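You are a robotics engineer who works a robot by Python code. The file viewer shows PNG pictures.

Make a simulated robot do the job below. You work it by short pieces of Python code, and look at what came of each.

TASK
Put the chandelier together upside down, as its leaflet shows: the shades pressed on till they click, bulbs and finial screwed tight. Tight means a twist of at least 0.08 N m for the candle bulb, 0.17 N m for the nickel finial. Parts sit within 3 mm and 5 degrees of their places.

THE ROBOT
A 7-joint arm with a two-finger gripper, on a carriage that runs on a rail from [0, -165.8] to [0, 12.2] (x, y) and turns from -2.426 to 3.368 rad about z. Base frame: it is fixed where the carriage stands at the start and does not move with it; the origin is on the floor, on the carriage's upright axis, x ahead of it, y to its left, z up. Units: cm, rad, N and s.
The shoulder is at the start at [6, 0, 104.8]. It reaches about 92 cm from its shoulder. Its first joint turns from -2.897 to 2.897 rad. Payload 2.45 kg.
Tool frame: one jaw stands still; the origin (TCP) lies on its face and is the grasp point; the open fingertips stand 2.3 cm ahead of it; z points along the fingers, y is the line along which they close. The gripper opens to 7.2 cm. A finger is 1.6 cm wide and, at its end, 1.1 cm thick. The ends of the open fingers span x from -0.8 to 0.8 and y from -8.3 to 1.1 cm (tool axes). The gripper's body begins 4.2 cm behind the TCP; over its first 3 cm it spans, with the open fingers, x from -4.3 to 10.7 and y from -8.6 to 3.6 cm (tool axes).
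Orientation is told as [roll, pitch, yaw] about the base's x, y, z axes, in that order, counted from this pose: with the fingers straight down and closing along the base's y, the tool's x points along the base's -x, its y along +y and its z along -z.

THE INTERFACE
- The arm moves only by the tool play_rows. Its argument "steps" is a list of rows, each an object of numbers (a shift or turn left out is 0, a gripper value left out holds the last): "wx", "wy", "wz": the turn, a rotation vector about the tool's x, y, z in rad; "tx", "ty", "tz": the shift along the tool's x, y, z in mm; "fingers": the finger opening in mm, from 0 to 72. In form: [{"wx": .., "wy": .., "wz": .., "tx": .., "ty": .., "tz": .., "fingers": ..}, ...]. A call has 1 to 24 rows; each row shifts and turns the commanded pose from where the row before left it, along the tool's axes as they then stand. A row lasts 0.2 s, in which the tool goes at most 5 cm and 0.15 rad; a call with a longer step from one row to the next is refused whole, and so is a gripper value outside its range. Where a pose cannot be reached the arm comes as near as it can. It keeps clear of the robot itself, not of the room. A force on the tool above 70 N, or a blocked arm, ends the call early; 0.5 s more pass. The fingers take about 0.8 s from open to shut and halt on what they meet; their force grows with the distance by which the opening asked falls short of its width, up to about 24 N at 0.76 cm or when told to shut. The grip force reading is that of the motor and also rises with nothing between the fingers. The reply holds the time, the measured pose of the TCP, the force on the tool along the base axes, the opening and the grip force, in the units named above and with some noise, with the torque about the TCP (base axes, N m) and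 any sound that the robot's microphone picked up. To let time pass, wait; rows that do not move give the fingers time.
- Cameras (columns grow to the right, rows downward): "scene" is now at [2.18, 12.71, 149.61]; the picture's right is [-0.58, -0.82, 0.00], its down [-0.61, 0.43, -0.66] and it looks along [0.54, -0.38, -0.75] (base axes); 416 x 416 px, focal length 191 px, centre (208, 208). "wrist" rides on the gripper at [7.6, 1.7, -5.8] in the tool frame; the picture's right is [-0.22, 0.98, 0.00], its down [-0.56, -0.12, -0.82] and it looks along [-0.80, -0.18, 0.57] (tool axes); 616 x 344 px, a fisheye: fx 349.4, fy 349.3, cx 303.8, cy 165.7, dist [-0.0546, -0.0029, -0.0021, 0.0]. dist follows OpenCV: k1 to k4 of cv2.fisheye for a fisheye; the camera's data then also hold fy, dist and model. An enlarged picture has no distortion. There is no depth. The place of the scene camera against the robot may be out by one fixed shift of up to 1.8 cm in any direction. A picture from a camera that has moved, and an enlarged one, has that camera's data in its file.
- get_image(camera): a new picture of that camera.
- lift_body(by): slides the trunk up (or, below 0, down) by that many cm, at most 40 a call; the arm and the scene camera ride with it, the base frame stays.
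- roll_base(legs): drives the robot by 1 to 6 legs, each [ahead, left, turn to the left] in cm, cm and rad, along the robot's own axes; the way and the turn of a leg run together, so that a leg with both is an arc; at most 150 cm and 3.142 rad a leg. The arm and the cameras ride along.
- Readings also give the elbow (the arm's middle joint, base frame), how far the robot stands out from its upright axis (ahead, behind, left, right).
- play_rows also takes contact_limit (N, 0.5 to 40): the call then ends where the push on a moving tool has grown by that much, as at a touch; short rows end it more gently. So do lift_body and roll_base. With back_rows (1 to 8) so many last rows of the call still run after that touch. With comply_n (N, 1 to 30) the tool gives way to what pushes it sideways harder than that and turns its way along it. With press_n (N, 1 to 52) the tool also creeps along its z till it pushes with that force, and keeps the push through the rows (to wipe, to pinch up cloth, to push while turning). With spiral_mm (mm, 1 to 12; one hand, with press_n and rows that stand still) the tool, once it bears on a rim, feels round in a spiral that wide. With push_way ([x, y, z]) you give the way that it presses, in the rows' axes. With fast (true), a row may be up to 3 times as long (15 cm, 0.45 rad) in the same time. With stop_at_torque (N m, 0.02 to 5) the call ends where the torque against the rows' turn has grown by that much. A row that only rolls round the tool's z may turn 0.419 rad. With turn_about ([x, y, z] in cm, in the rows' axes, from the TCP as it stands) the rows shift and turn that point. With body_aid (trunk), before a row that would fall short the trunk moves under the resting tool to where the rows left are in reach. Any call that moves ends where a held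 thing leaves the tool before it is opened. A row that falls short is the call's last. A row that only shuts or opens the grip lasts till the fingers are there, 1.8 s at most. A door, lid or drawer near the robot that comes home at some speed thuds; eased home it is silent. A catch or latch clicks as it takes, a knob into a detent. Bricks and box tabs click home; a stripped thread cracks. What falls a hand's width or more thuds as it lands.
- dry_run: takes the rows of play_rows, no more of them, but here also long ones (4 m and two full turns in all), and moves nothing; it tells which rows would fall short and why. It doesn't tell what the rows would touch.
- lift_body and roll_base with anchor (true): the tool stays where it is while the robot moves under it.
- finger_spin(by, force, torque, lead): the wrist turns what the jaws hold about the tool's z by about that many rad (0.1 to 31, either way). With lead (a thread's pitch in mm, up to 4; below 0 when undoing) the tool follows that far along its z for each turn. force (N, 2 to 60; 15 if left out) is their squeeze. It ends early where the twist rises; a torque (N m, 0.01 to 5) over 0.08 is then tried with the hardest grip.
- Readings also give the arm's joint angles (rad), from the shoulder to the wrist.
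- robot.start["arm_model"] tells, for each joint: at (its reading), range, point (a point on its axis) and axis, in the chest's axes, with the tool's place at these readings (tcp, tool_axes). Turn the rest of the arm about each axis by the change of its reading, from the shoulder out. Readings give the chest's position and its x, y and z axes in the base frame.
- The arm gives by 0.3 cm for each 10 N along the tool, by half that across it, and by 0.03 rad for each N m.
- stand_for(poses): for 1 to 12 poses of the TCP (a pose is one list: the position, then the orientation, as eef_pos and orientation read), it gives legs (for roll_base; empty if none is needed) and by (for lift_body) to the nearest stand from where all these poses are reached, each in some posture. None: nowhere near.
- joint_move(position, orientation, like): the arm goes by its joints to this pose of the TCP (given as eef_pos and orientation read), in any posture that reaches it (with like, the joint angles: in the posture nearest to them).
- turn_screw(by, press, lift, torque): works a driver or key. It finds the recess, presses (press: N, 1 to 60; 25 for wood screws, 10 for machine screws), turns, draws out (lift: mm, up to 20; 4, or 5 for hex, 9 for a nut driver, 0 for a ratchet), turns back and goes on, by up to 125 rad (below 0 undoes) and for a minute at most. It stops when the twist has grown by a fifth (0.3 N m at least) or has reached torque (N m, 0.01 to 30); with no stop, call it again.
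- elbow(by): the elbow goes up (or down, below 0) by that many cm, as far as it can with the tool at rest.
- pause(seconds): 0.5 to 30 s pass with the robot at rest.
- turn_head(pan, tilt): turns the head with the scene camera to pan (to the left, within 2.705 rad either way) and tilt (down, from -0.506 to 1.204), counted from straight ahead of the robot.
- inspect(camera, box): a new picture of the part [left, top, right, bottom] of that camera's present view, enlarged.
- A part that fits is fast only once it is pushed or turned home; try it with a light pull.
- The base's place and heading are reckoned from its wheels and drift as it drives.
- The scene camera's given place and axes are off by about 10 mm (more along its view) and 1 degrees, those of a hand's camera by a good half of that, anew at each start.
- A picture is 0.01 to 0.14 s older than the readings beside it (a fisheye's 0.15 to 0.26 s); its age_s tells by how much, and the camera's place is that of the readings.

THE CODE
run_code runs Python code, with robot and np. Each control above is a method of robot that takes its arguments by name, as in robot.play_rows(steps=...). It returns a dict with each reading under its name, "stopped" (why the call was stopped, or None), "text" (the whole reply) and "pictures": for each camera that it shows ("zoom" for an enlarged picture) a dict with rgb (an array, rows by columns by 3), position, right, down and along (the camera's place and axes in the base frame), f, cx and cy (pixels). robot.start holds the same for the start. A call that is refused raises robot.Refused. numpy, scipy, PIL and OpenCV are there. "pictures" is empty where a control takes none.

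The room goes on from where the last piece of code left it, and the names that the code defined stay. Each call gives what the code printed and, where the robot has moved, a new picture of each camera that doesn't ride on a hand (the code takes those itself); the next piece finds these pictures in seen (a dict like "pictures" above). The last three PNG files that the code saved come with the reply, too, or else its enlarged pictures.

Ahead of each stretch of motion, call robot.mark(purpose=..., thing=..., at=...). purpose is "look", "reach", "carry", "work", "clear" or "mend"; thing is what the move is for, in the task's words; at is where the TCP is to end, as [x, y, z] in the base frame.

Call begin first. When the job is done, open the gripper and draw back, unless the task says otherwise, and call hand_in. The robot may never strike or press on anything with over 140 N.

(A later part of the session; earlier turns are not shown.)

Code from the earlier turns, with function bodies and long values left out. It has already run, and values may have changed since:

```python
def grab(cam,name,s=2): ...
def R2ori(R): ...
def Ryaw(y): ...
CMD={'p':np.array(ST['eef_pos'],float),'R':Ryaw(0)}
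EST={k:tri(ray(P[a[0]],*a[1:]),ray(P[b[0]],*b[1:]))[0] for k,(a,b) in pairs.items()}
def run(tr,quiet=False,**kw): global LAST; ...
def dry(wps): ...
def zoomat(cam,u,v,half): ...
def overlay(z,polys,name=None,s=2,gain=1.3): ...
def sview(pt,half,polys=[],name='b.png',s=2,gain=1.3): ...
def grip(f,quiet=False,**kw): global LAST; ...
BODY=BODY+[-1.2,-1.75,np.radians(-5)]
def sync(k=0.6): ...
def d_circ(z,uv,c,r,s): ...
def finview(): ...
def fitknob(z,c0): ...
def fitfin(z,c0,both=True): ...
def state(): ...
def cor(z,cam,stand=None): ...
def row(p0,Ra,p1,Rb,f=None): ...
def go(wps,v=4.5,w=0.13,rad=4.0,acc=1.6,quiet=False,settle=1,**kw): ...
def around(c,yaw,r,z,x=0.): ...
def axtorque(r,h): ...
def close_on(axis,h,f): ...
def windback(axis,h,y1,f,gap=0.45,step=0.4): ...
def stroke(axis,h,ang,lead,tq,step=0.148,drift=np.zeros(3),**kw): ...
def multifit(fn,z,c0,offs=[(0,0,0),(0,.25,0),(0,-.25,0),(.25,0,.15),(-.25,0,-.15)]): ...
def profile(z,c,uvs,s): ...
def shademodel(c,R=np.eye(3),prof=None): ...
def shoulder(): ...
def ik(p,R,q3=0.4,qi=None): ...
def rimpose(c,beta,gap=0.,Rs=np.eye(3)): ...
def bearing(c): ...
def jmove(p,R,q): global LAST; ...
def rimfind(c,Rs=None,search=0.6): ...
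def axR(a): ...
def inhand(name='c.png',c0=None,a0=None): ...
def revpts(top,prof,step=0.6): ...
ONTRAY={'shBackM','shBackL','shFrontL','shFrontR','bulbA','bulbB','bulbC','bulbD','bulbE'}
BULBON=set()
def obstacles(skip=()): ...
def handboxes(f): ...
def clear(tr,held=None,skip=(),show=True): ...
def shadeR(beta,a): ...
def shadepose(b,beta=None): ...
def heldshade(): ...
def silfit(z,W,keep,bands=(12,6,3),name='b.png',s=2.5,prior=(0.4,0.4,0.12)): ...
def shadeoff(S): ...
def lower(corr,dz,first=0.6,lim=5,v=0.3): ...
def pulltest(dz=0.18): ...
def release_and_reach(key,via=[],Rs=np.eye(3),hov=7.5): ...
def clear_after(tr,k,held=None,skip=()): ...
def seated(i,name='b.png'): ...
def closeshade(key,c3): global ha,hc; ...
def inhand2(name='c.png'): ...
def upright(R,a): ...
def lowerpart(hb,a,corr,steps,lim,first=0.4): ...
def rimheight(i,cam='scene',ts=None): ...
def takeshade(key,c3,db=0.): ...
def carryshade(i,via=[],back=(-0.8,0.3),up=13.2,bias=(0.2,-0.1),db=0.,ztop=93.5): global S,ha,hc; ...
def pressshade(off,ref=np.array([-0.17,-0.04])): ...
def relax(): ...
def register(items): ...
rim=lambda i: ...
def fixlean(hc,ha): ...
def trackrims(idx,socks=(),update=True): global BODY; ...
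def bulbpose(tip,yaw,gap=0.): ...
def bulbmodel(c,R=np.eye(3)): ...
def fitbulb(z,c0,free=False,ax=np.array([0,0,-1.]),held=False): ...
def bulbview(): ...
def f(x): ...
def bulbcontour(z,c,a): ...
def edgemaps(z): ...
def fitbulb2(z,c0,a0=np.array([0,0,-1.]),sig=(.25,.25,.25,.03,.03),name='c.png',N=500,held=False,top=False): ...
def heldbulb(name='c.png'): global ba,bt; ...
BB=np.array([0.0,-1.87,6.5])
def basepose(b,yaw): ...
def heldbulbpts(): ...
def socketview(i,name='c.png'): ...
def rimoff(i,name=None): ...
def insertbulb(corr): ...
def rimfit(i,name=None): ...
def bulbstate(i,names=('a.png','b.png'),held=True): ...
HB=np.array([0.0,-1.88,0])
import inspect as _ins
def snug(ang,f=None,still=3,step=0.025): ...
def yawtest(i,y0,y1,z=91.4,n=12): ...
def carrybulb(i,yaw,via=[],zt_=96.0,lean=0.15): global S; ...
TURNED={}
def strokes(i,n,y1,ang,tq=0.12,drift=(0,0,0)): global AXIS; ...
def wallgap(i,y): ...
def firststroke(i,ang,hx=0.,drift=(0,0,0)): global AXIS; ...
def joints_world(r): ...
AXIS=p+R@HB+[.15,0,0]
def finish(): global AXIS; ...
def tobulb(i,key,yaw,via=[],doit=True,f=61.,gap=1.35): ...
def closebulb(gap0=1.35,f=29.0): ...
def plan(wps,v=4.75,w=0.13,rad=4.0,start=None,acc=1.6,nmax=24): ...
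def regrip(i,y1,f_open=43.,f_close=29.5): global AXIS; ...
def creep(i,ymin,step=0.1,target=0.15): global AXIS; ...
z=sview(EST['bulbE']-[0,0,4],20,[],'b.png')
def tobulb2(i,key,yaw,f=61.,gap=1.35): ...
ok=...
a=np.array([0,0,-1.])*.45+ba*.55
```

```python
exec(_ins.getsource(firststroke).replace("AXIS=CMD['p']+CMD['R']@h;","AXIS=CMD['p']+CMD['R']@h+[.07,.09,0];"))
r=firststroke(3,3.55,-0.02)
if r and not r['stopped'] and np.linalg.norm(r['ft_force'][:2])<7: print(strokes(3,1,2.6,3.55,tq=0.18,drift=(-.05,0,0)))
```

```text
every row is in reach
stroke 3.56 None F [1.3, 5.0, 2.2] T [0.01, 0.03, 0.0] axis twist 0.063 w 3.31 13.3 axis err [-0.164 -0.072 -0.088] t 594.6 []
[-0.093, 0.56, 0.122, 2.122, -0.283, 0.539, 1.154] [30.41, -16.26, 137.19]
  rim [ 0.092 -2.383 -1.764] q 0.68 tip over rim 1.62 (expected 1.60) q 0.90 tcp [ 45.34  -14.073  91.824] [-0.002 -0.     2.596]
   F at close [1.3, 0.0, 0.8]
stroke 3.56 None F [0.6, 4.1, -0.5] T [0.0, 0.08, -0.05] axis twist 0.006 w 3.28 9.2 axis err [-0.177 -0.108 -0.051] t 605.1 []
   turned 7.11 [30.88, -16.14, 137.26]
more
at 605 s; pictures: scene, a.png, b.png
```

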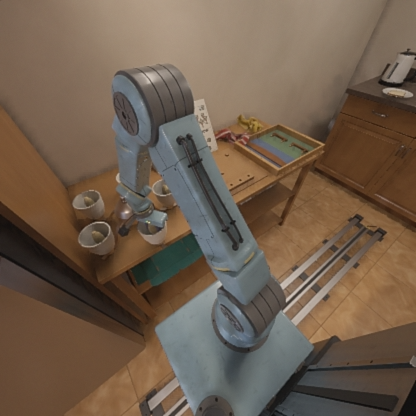

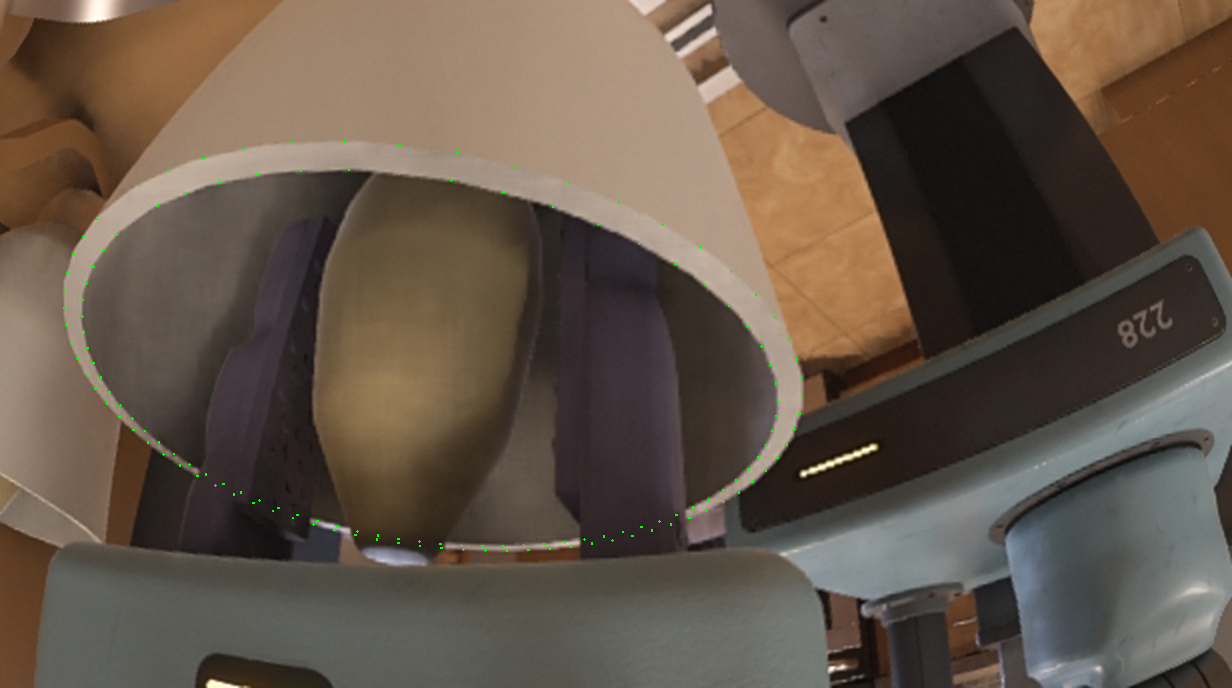

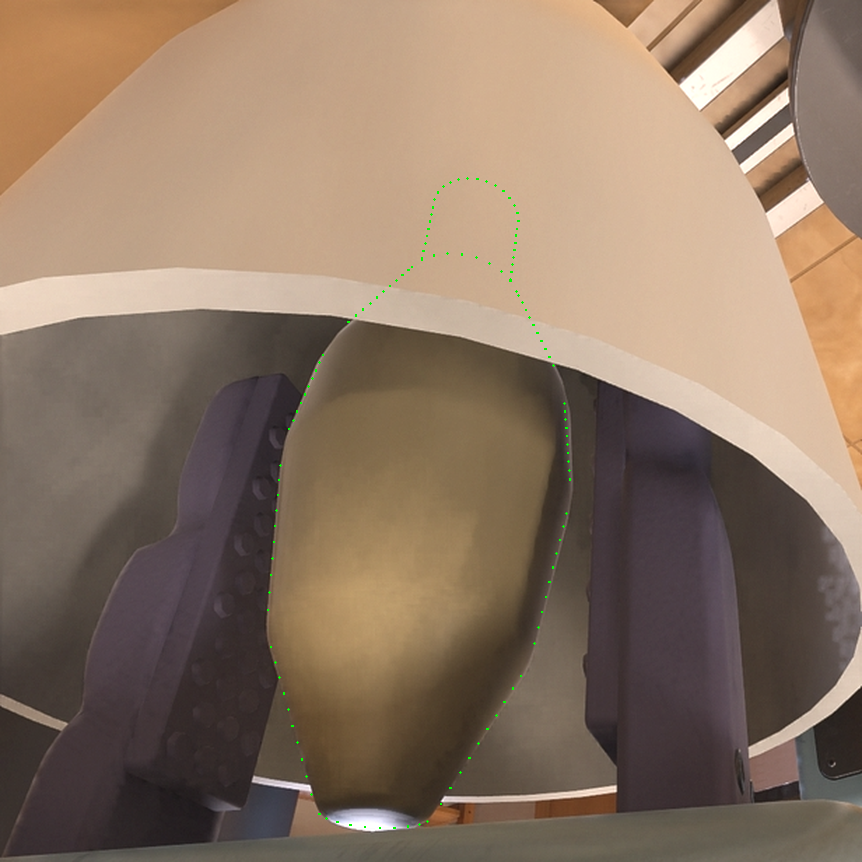

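```python
s=strokes(3,3,2.6,3.55,tq=0.18,drift=(-.04,.08,0)); print(s)
if s=='more':
    y0=R2ori(state()[1])[2]; ang=18.62-TURNED[3]
    wp=[(AXIS-Ryaw(y)@HB,Ryaw(y),29.5) for y in np.linspace(y0,y0-ang-.3,4)[1:]]
    if dry(wp) and clear(wp,skip=['shade3','sock3'])>1:
        r,AXIS=stroke(AXIS,HB,ang,0.28,0.25,step=0.11); TURNED[3]+=y0-r['orientation'][2]; print(TURNED[3])
        if not r['stopped'] and axtorque(r,HB)<0.17: print(creep(3,-2.2,step=0.06))
bulbstate(3)
```

```text
rim [ 0.054 -2.268 -1.581] q 0.73 tip over rim 1.45 (expected 1.44) q 0.89 tcp [ 45.568 -14.059  92.03 ] [-0.002 -0.002  2.599]
   F at close [1.1, 1.7, -0.3]
stroke 3.56 None F [-3.3, 6.1, 3.0] T [0.0, 0.01, -0.07] axis twist 0.046 w 3.29 10.4 axis err [-0.172  0.097  0.016] t 614.7 []
   turned 10.68 [30.68, -16.34, 137.03]
  rim [-0.113 -2.451 -2.07 ] q 0.68 tip over rim 1.29 (expected 1.28) q 0.87 tcp [ 45.612 -14.332  91.525] [0.003 0.001 2.593]
   F at close [-0.2, -0.2, -0.6]
stroke 3.56 None F [1.8, 0.0, -0.9] T [-0.03, 0.03, 0.0] axis twist -0.014 w 3.37 11.5 axis err [-0.188 -0.048 -0.285] t 624.5 []
   turned 14.23 [30.97, -16.33, 136.82]
  rim [ 0.079 -2.385 -1.924] q 0.74 tip over rim 1.11 (expected 1.13) q 0.87 tcp [ 45.423 -14.113  91.607] [-0.001 -0.002  2.589]
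   F at close [1.9, 2.9, 0.6]
stroke 3.57 None F [-1.5, -1.5, 6.9] T [-0.04, 0.07, 0.0] axis twist -0.011 w 3.3 11.5 axis err [-0.146 -0.214 -0.004] t 634.1 []
   turned 17.78 [30.85, -16.19, 137.09]
more
every row is in reach
clear [('cam-shade2', 3.08), ('cam-dome', 3.7), ('body-dome', 6.94), ('fix-dome', 7.09), ('box-dome', 7.68), ('box-shade4', 8.27)]
stroke 0.85 None F [-1.9, 0.7, 2.4] T [0.02, 0.04, 0.1] axis twist 0.100 w 3.3 11.5 axis err [-0.127 -0.137 -0.056] t 636.1 []
18.61551771790127
stroke 0.07 None F [2.1, 2.2, 5.7] T [0.08, 0.09, 0.07] axis twist 0.118 w 3.3 11.1 axis err [-0.211 -0.117 -0.078] t 636.7 []
   turned 18.67 yaw lag -0.011
stroke 0.06 None F [1.5, 2.2, 2.2] T [-0.02, 0.03, 0.15] axis twist 0.194 w 3.3 11.3 axis err [-0.23 -0.15 -0.2 ] t 637.2 []
   turned 18.72 yaw lag -0.007
0.19421425086026098
  rim [ 0.087 -1.857 -2.121] q 0.74 | tip [ 0.244 -2.006 -3.449] q 0.80 tip over rim 1.33 off [ 0.157 -0.149]
at 637 s; pictures: scene, a.png, b.png
```

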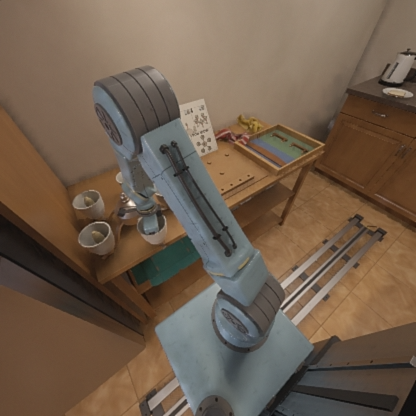

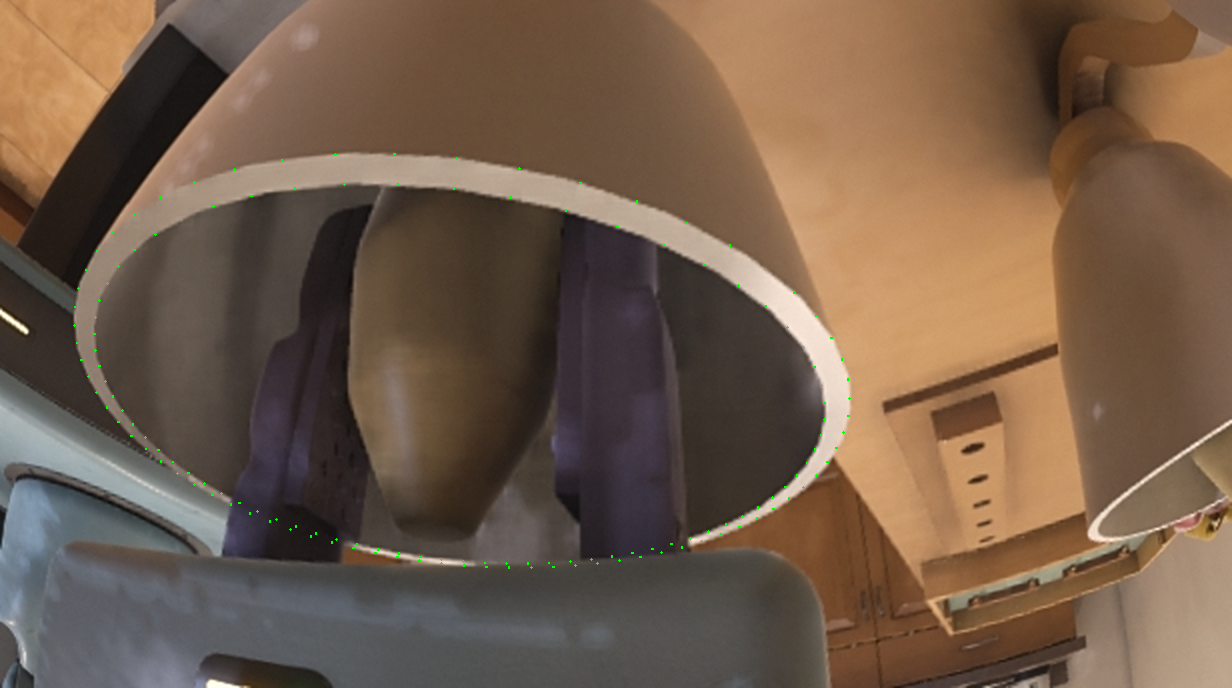

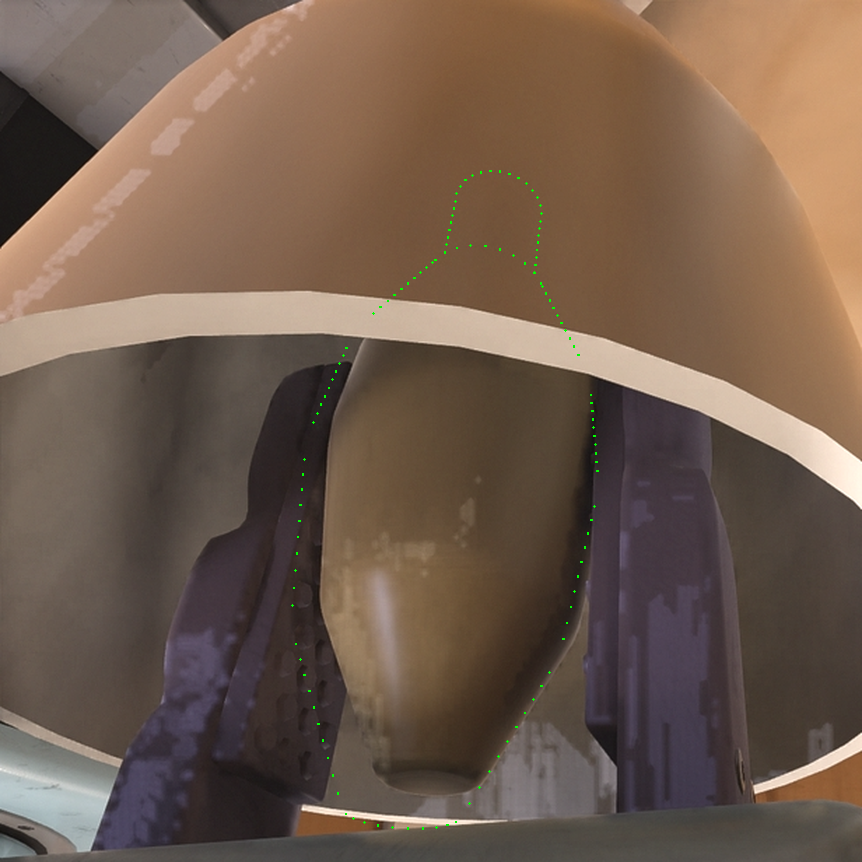

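```python
p,R=state(); Rn=CMD['R']; p1=np.r_[CMD['p'][:2]*.3+p[:2]*.7,p[2]]+Rn@[0,0.42,0]; y0=R2ori(Rn)[2]
END=np.array([42.,-40,107])
wp=[(p1+[0,0,4.5],Rn,43),(p1+[0,0,10],Ryaw(y0+.05),43),(END,Ryaw(y0+.9),60)]
sv=dict(CMD); CMD['f']=43.
tr=[(p1+[0,0,.15],Rn,43.)]+plan(wp,rad=[1,4],start=(p1+[0,0,.15],Rn),acc=1.0,w=0.14)
ok=dry(wp); c=clear_after(tr,5); CMD.update(sv)
cr,qr=rimfit(3); t,a,q=fitbulb2(bulbview(),cr-[0.1,0.05,.95],a0=R.T@[0,0,1.],sig=(.06,.06,.08,.006,.006),name='b.png',N=60,top=True,held=True); print('tip over rim',cr[2]-t[2],q)
if ok and c>1:
    robot.mark(purpose='clear',thing='finished chandelier',at=END.tolist())
    r=grip(43,True); print('open',r['grip_width'],r['ft_force'],r.get('heard')); sync(0.7)
    r=run(tr+[tr[-1]]); BULBON.add(3)
    trackrims(range(5))
    z=sview(np.r_[BODY[:2],88],68,[],'c.png')
```

```text
every row is in reach
clear [('fix-shade3', 6.29), ('mov-shade3', 6.29), ('cam-dome', 12.01), ('body-shade3', 12.79), ('box-shade3', 12.88), ('fix-shade4', 13.28)]
tip over rim 0.916496986817005 0.7598821060943097
open 4.32 [2.6, 1.5, 0.8] None
stopped: None | time_s=641.2 ft_force=[-0.1, -0.1, 0.1] ft_torque=[-0.01, -0.01, 0.0] grip_width=6.0 finger_force=0.0 joint angles=[0.421, 0.26, -0.136, 2.03, -0.218, 0.998, 0.152] elbow=[18.95, -25.38, 143.14] | trunk [-53.1, 5.9] base [-0.13, -19.26, 0.004]
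    joints allow a turn about the tool's z of : [5.061, -3.84]
   tcp [ 41.789 -40.096 106.697] ori [ 0.    -0.001 -0.997] | cmd [ 42. -40. 107.] [ 0.     0.    -0.998]
body [62.856 -8.384] -23.2 change [-0.034 -0.043] 0.11 used [0, 1, 2, 3, 4] res [-0.06  0.01 -0.02 -0.02  0.02 -0.07  0.06  0.04  0.01  0.03]
at 641 s; pictures: scene, b.png, c.png
```

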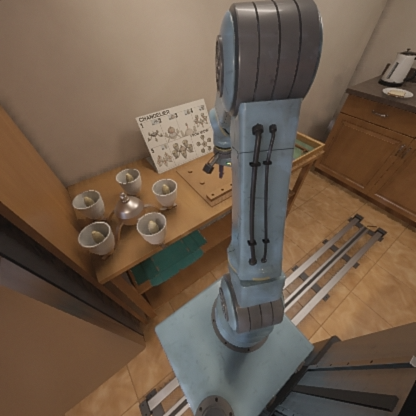

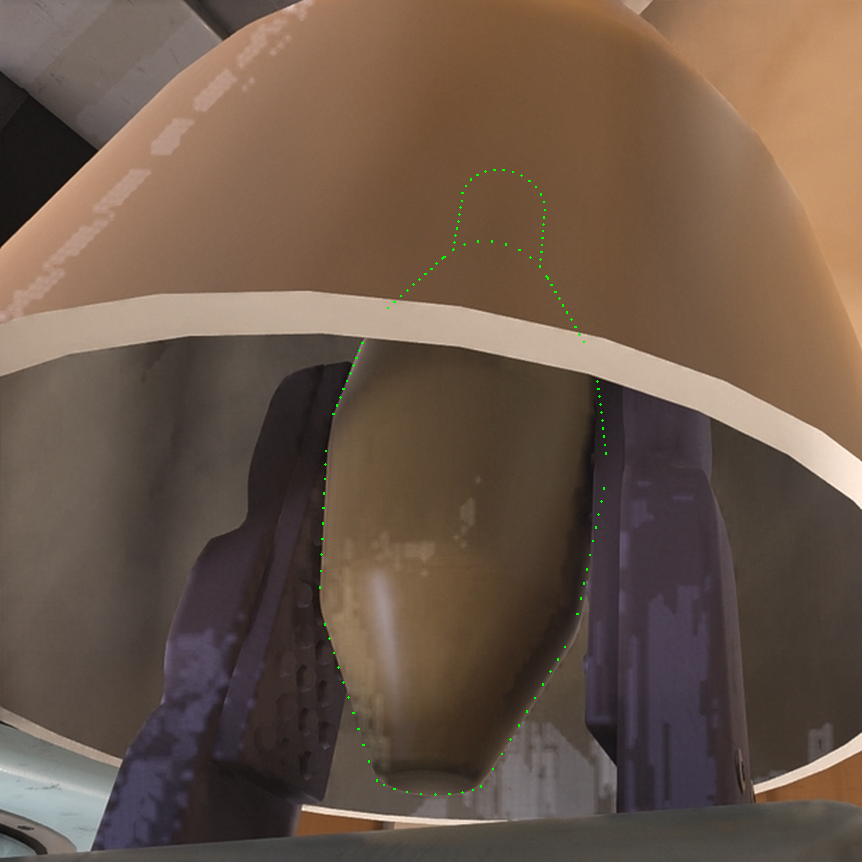

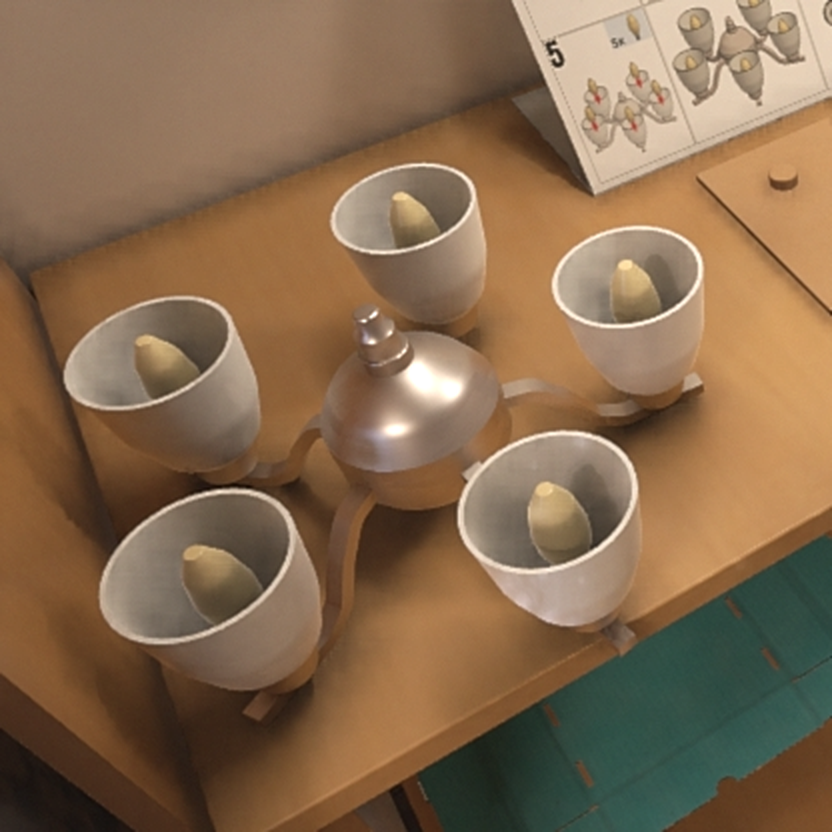

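```python
for i in range(5): rimheight(i)
print('shift',np.linalg.norm(BODY[:2]-[66.3,-6.3]))
z=cor(zoomat('scene',182,135,42),'scene'); overlay(z,[],'a.png',2.4,1.3)
grab('wrist','b')
z=sview(np.r_[BODY[:2],92],25,[],'c.png')
```

```text
scene shade 0 rim z 93.49 side [-0.001 -0.006] s 1.022 q 1.02
scene shade 1 rim z 93.47 side [-0.002  0.019] s 1.022 q 1.05
scene shade 2 rim z 93.45 side [-0.014  0.069] s 1.021 q 1.08
scene shade 3 rim z 93.39 side [-0.007 -0.043] s 1.020 q 1.11
scene shade 4 rim z 93.45 side [-0.009 -0.029] s 1.020 q 1.10
shift 4.025581435215964
at 641 s; pictures: a.png, b.png, c.png
```

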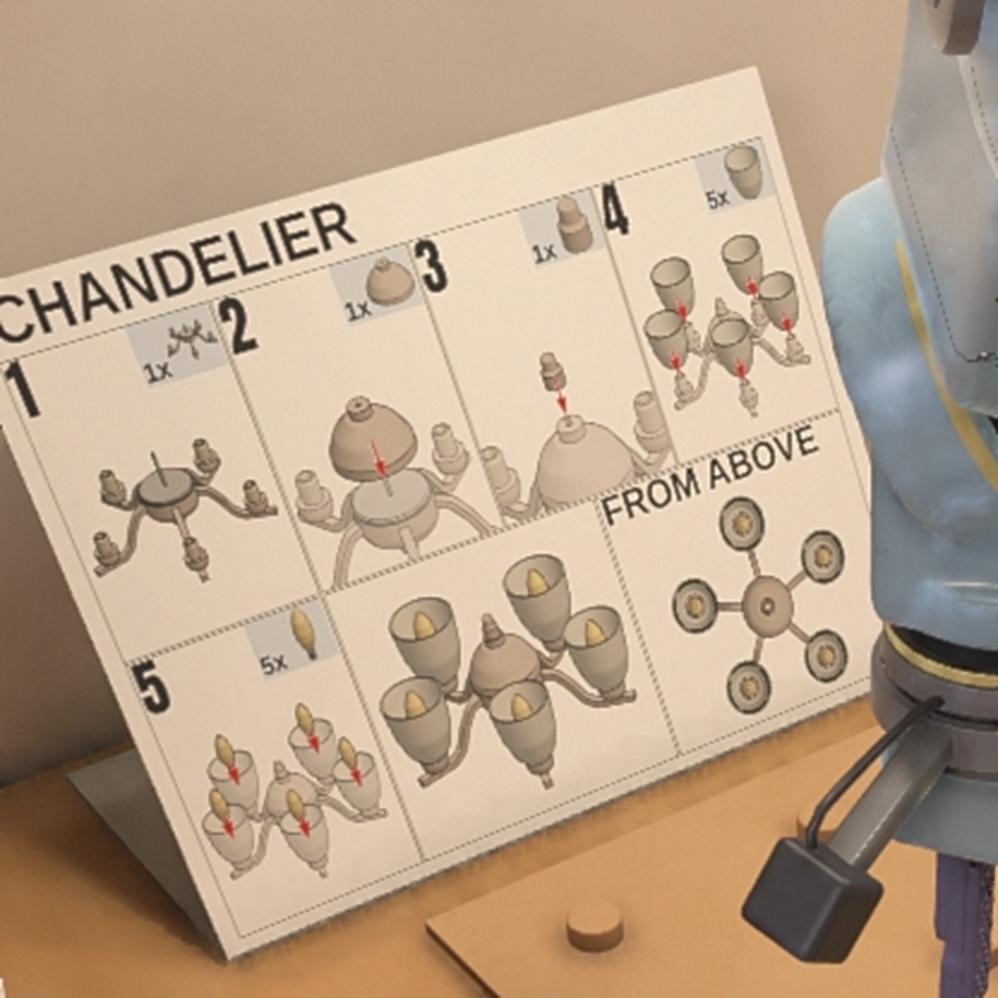

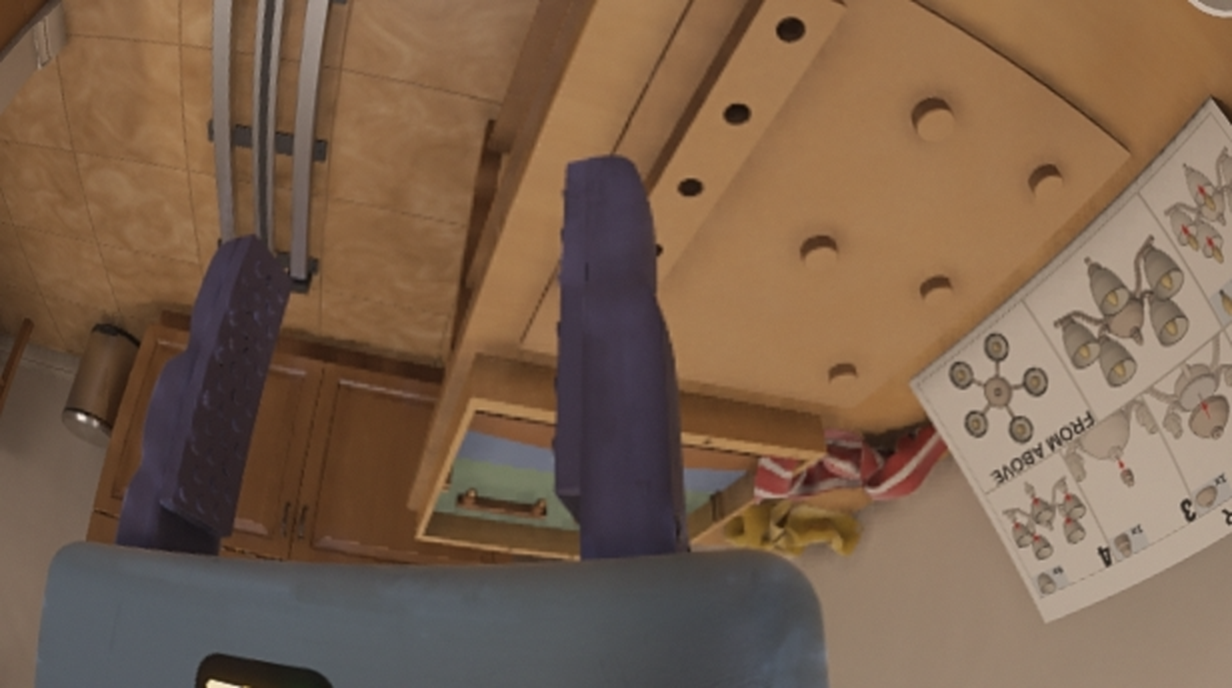

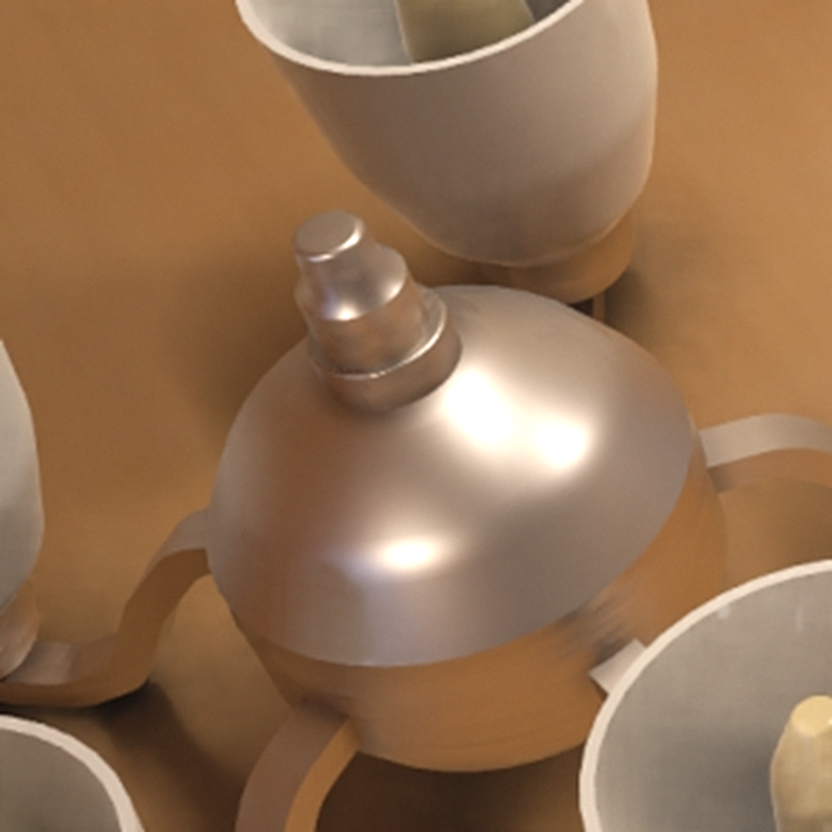

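Request:
hand_in()

```text
Handed in.
```

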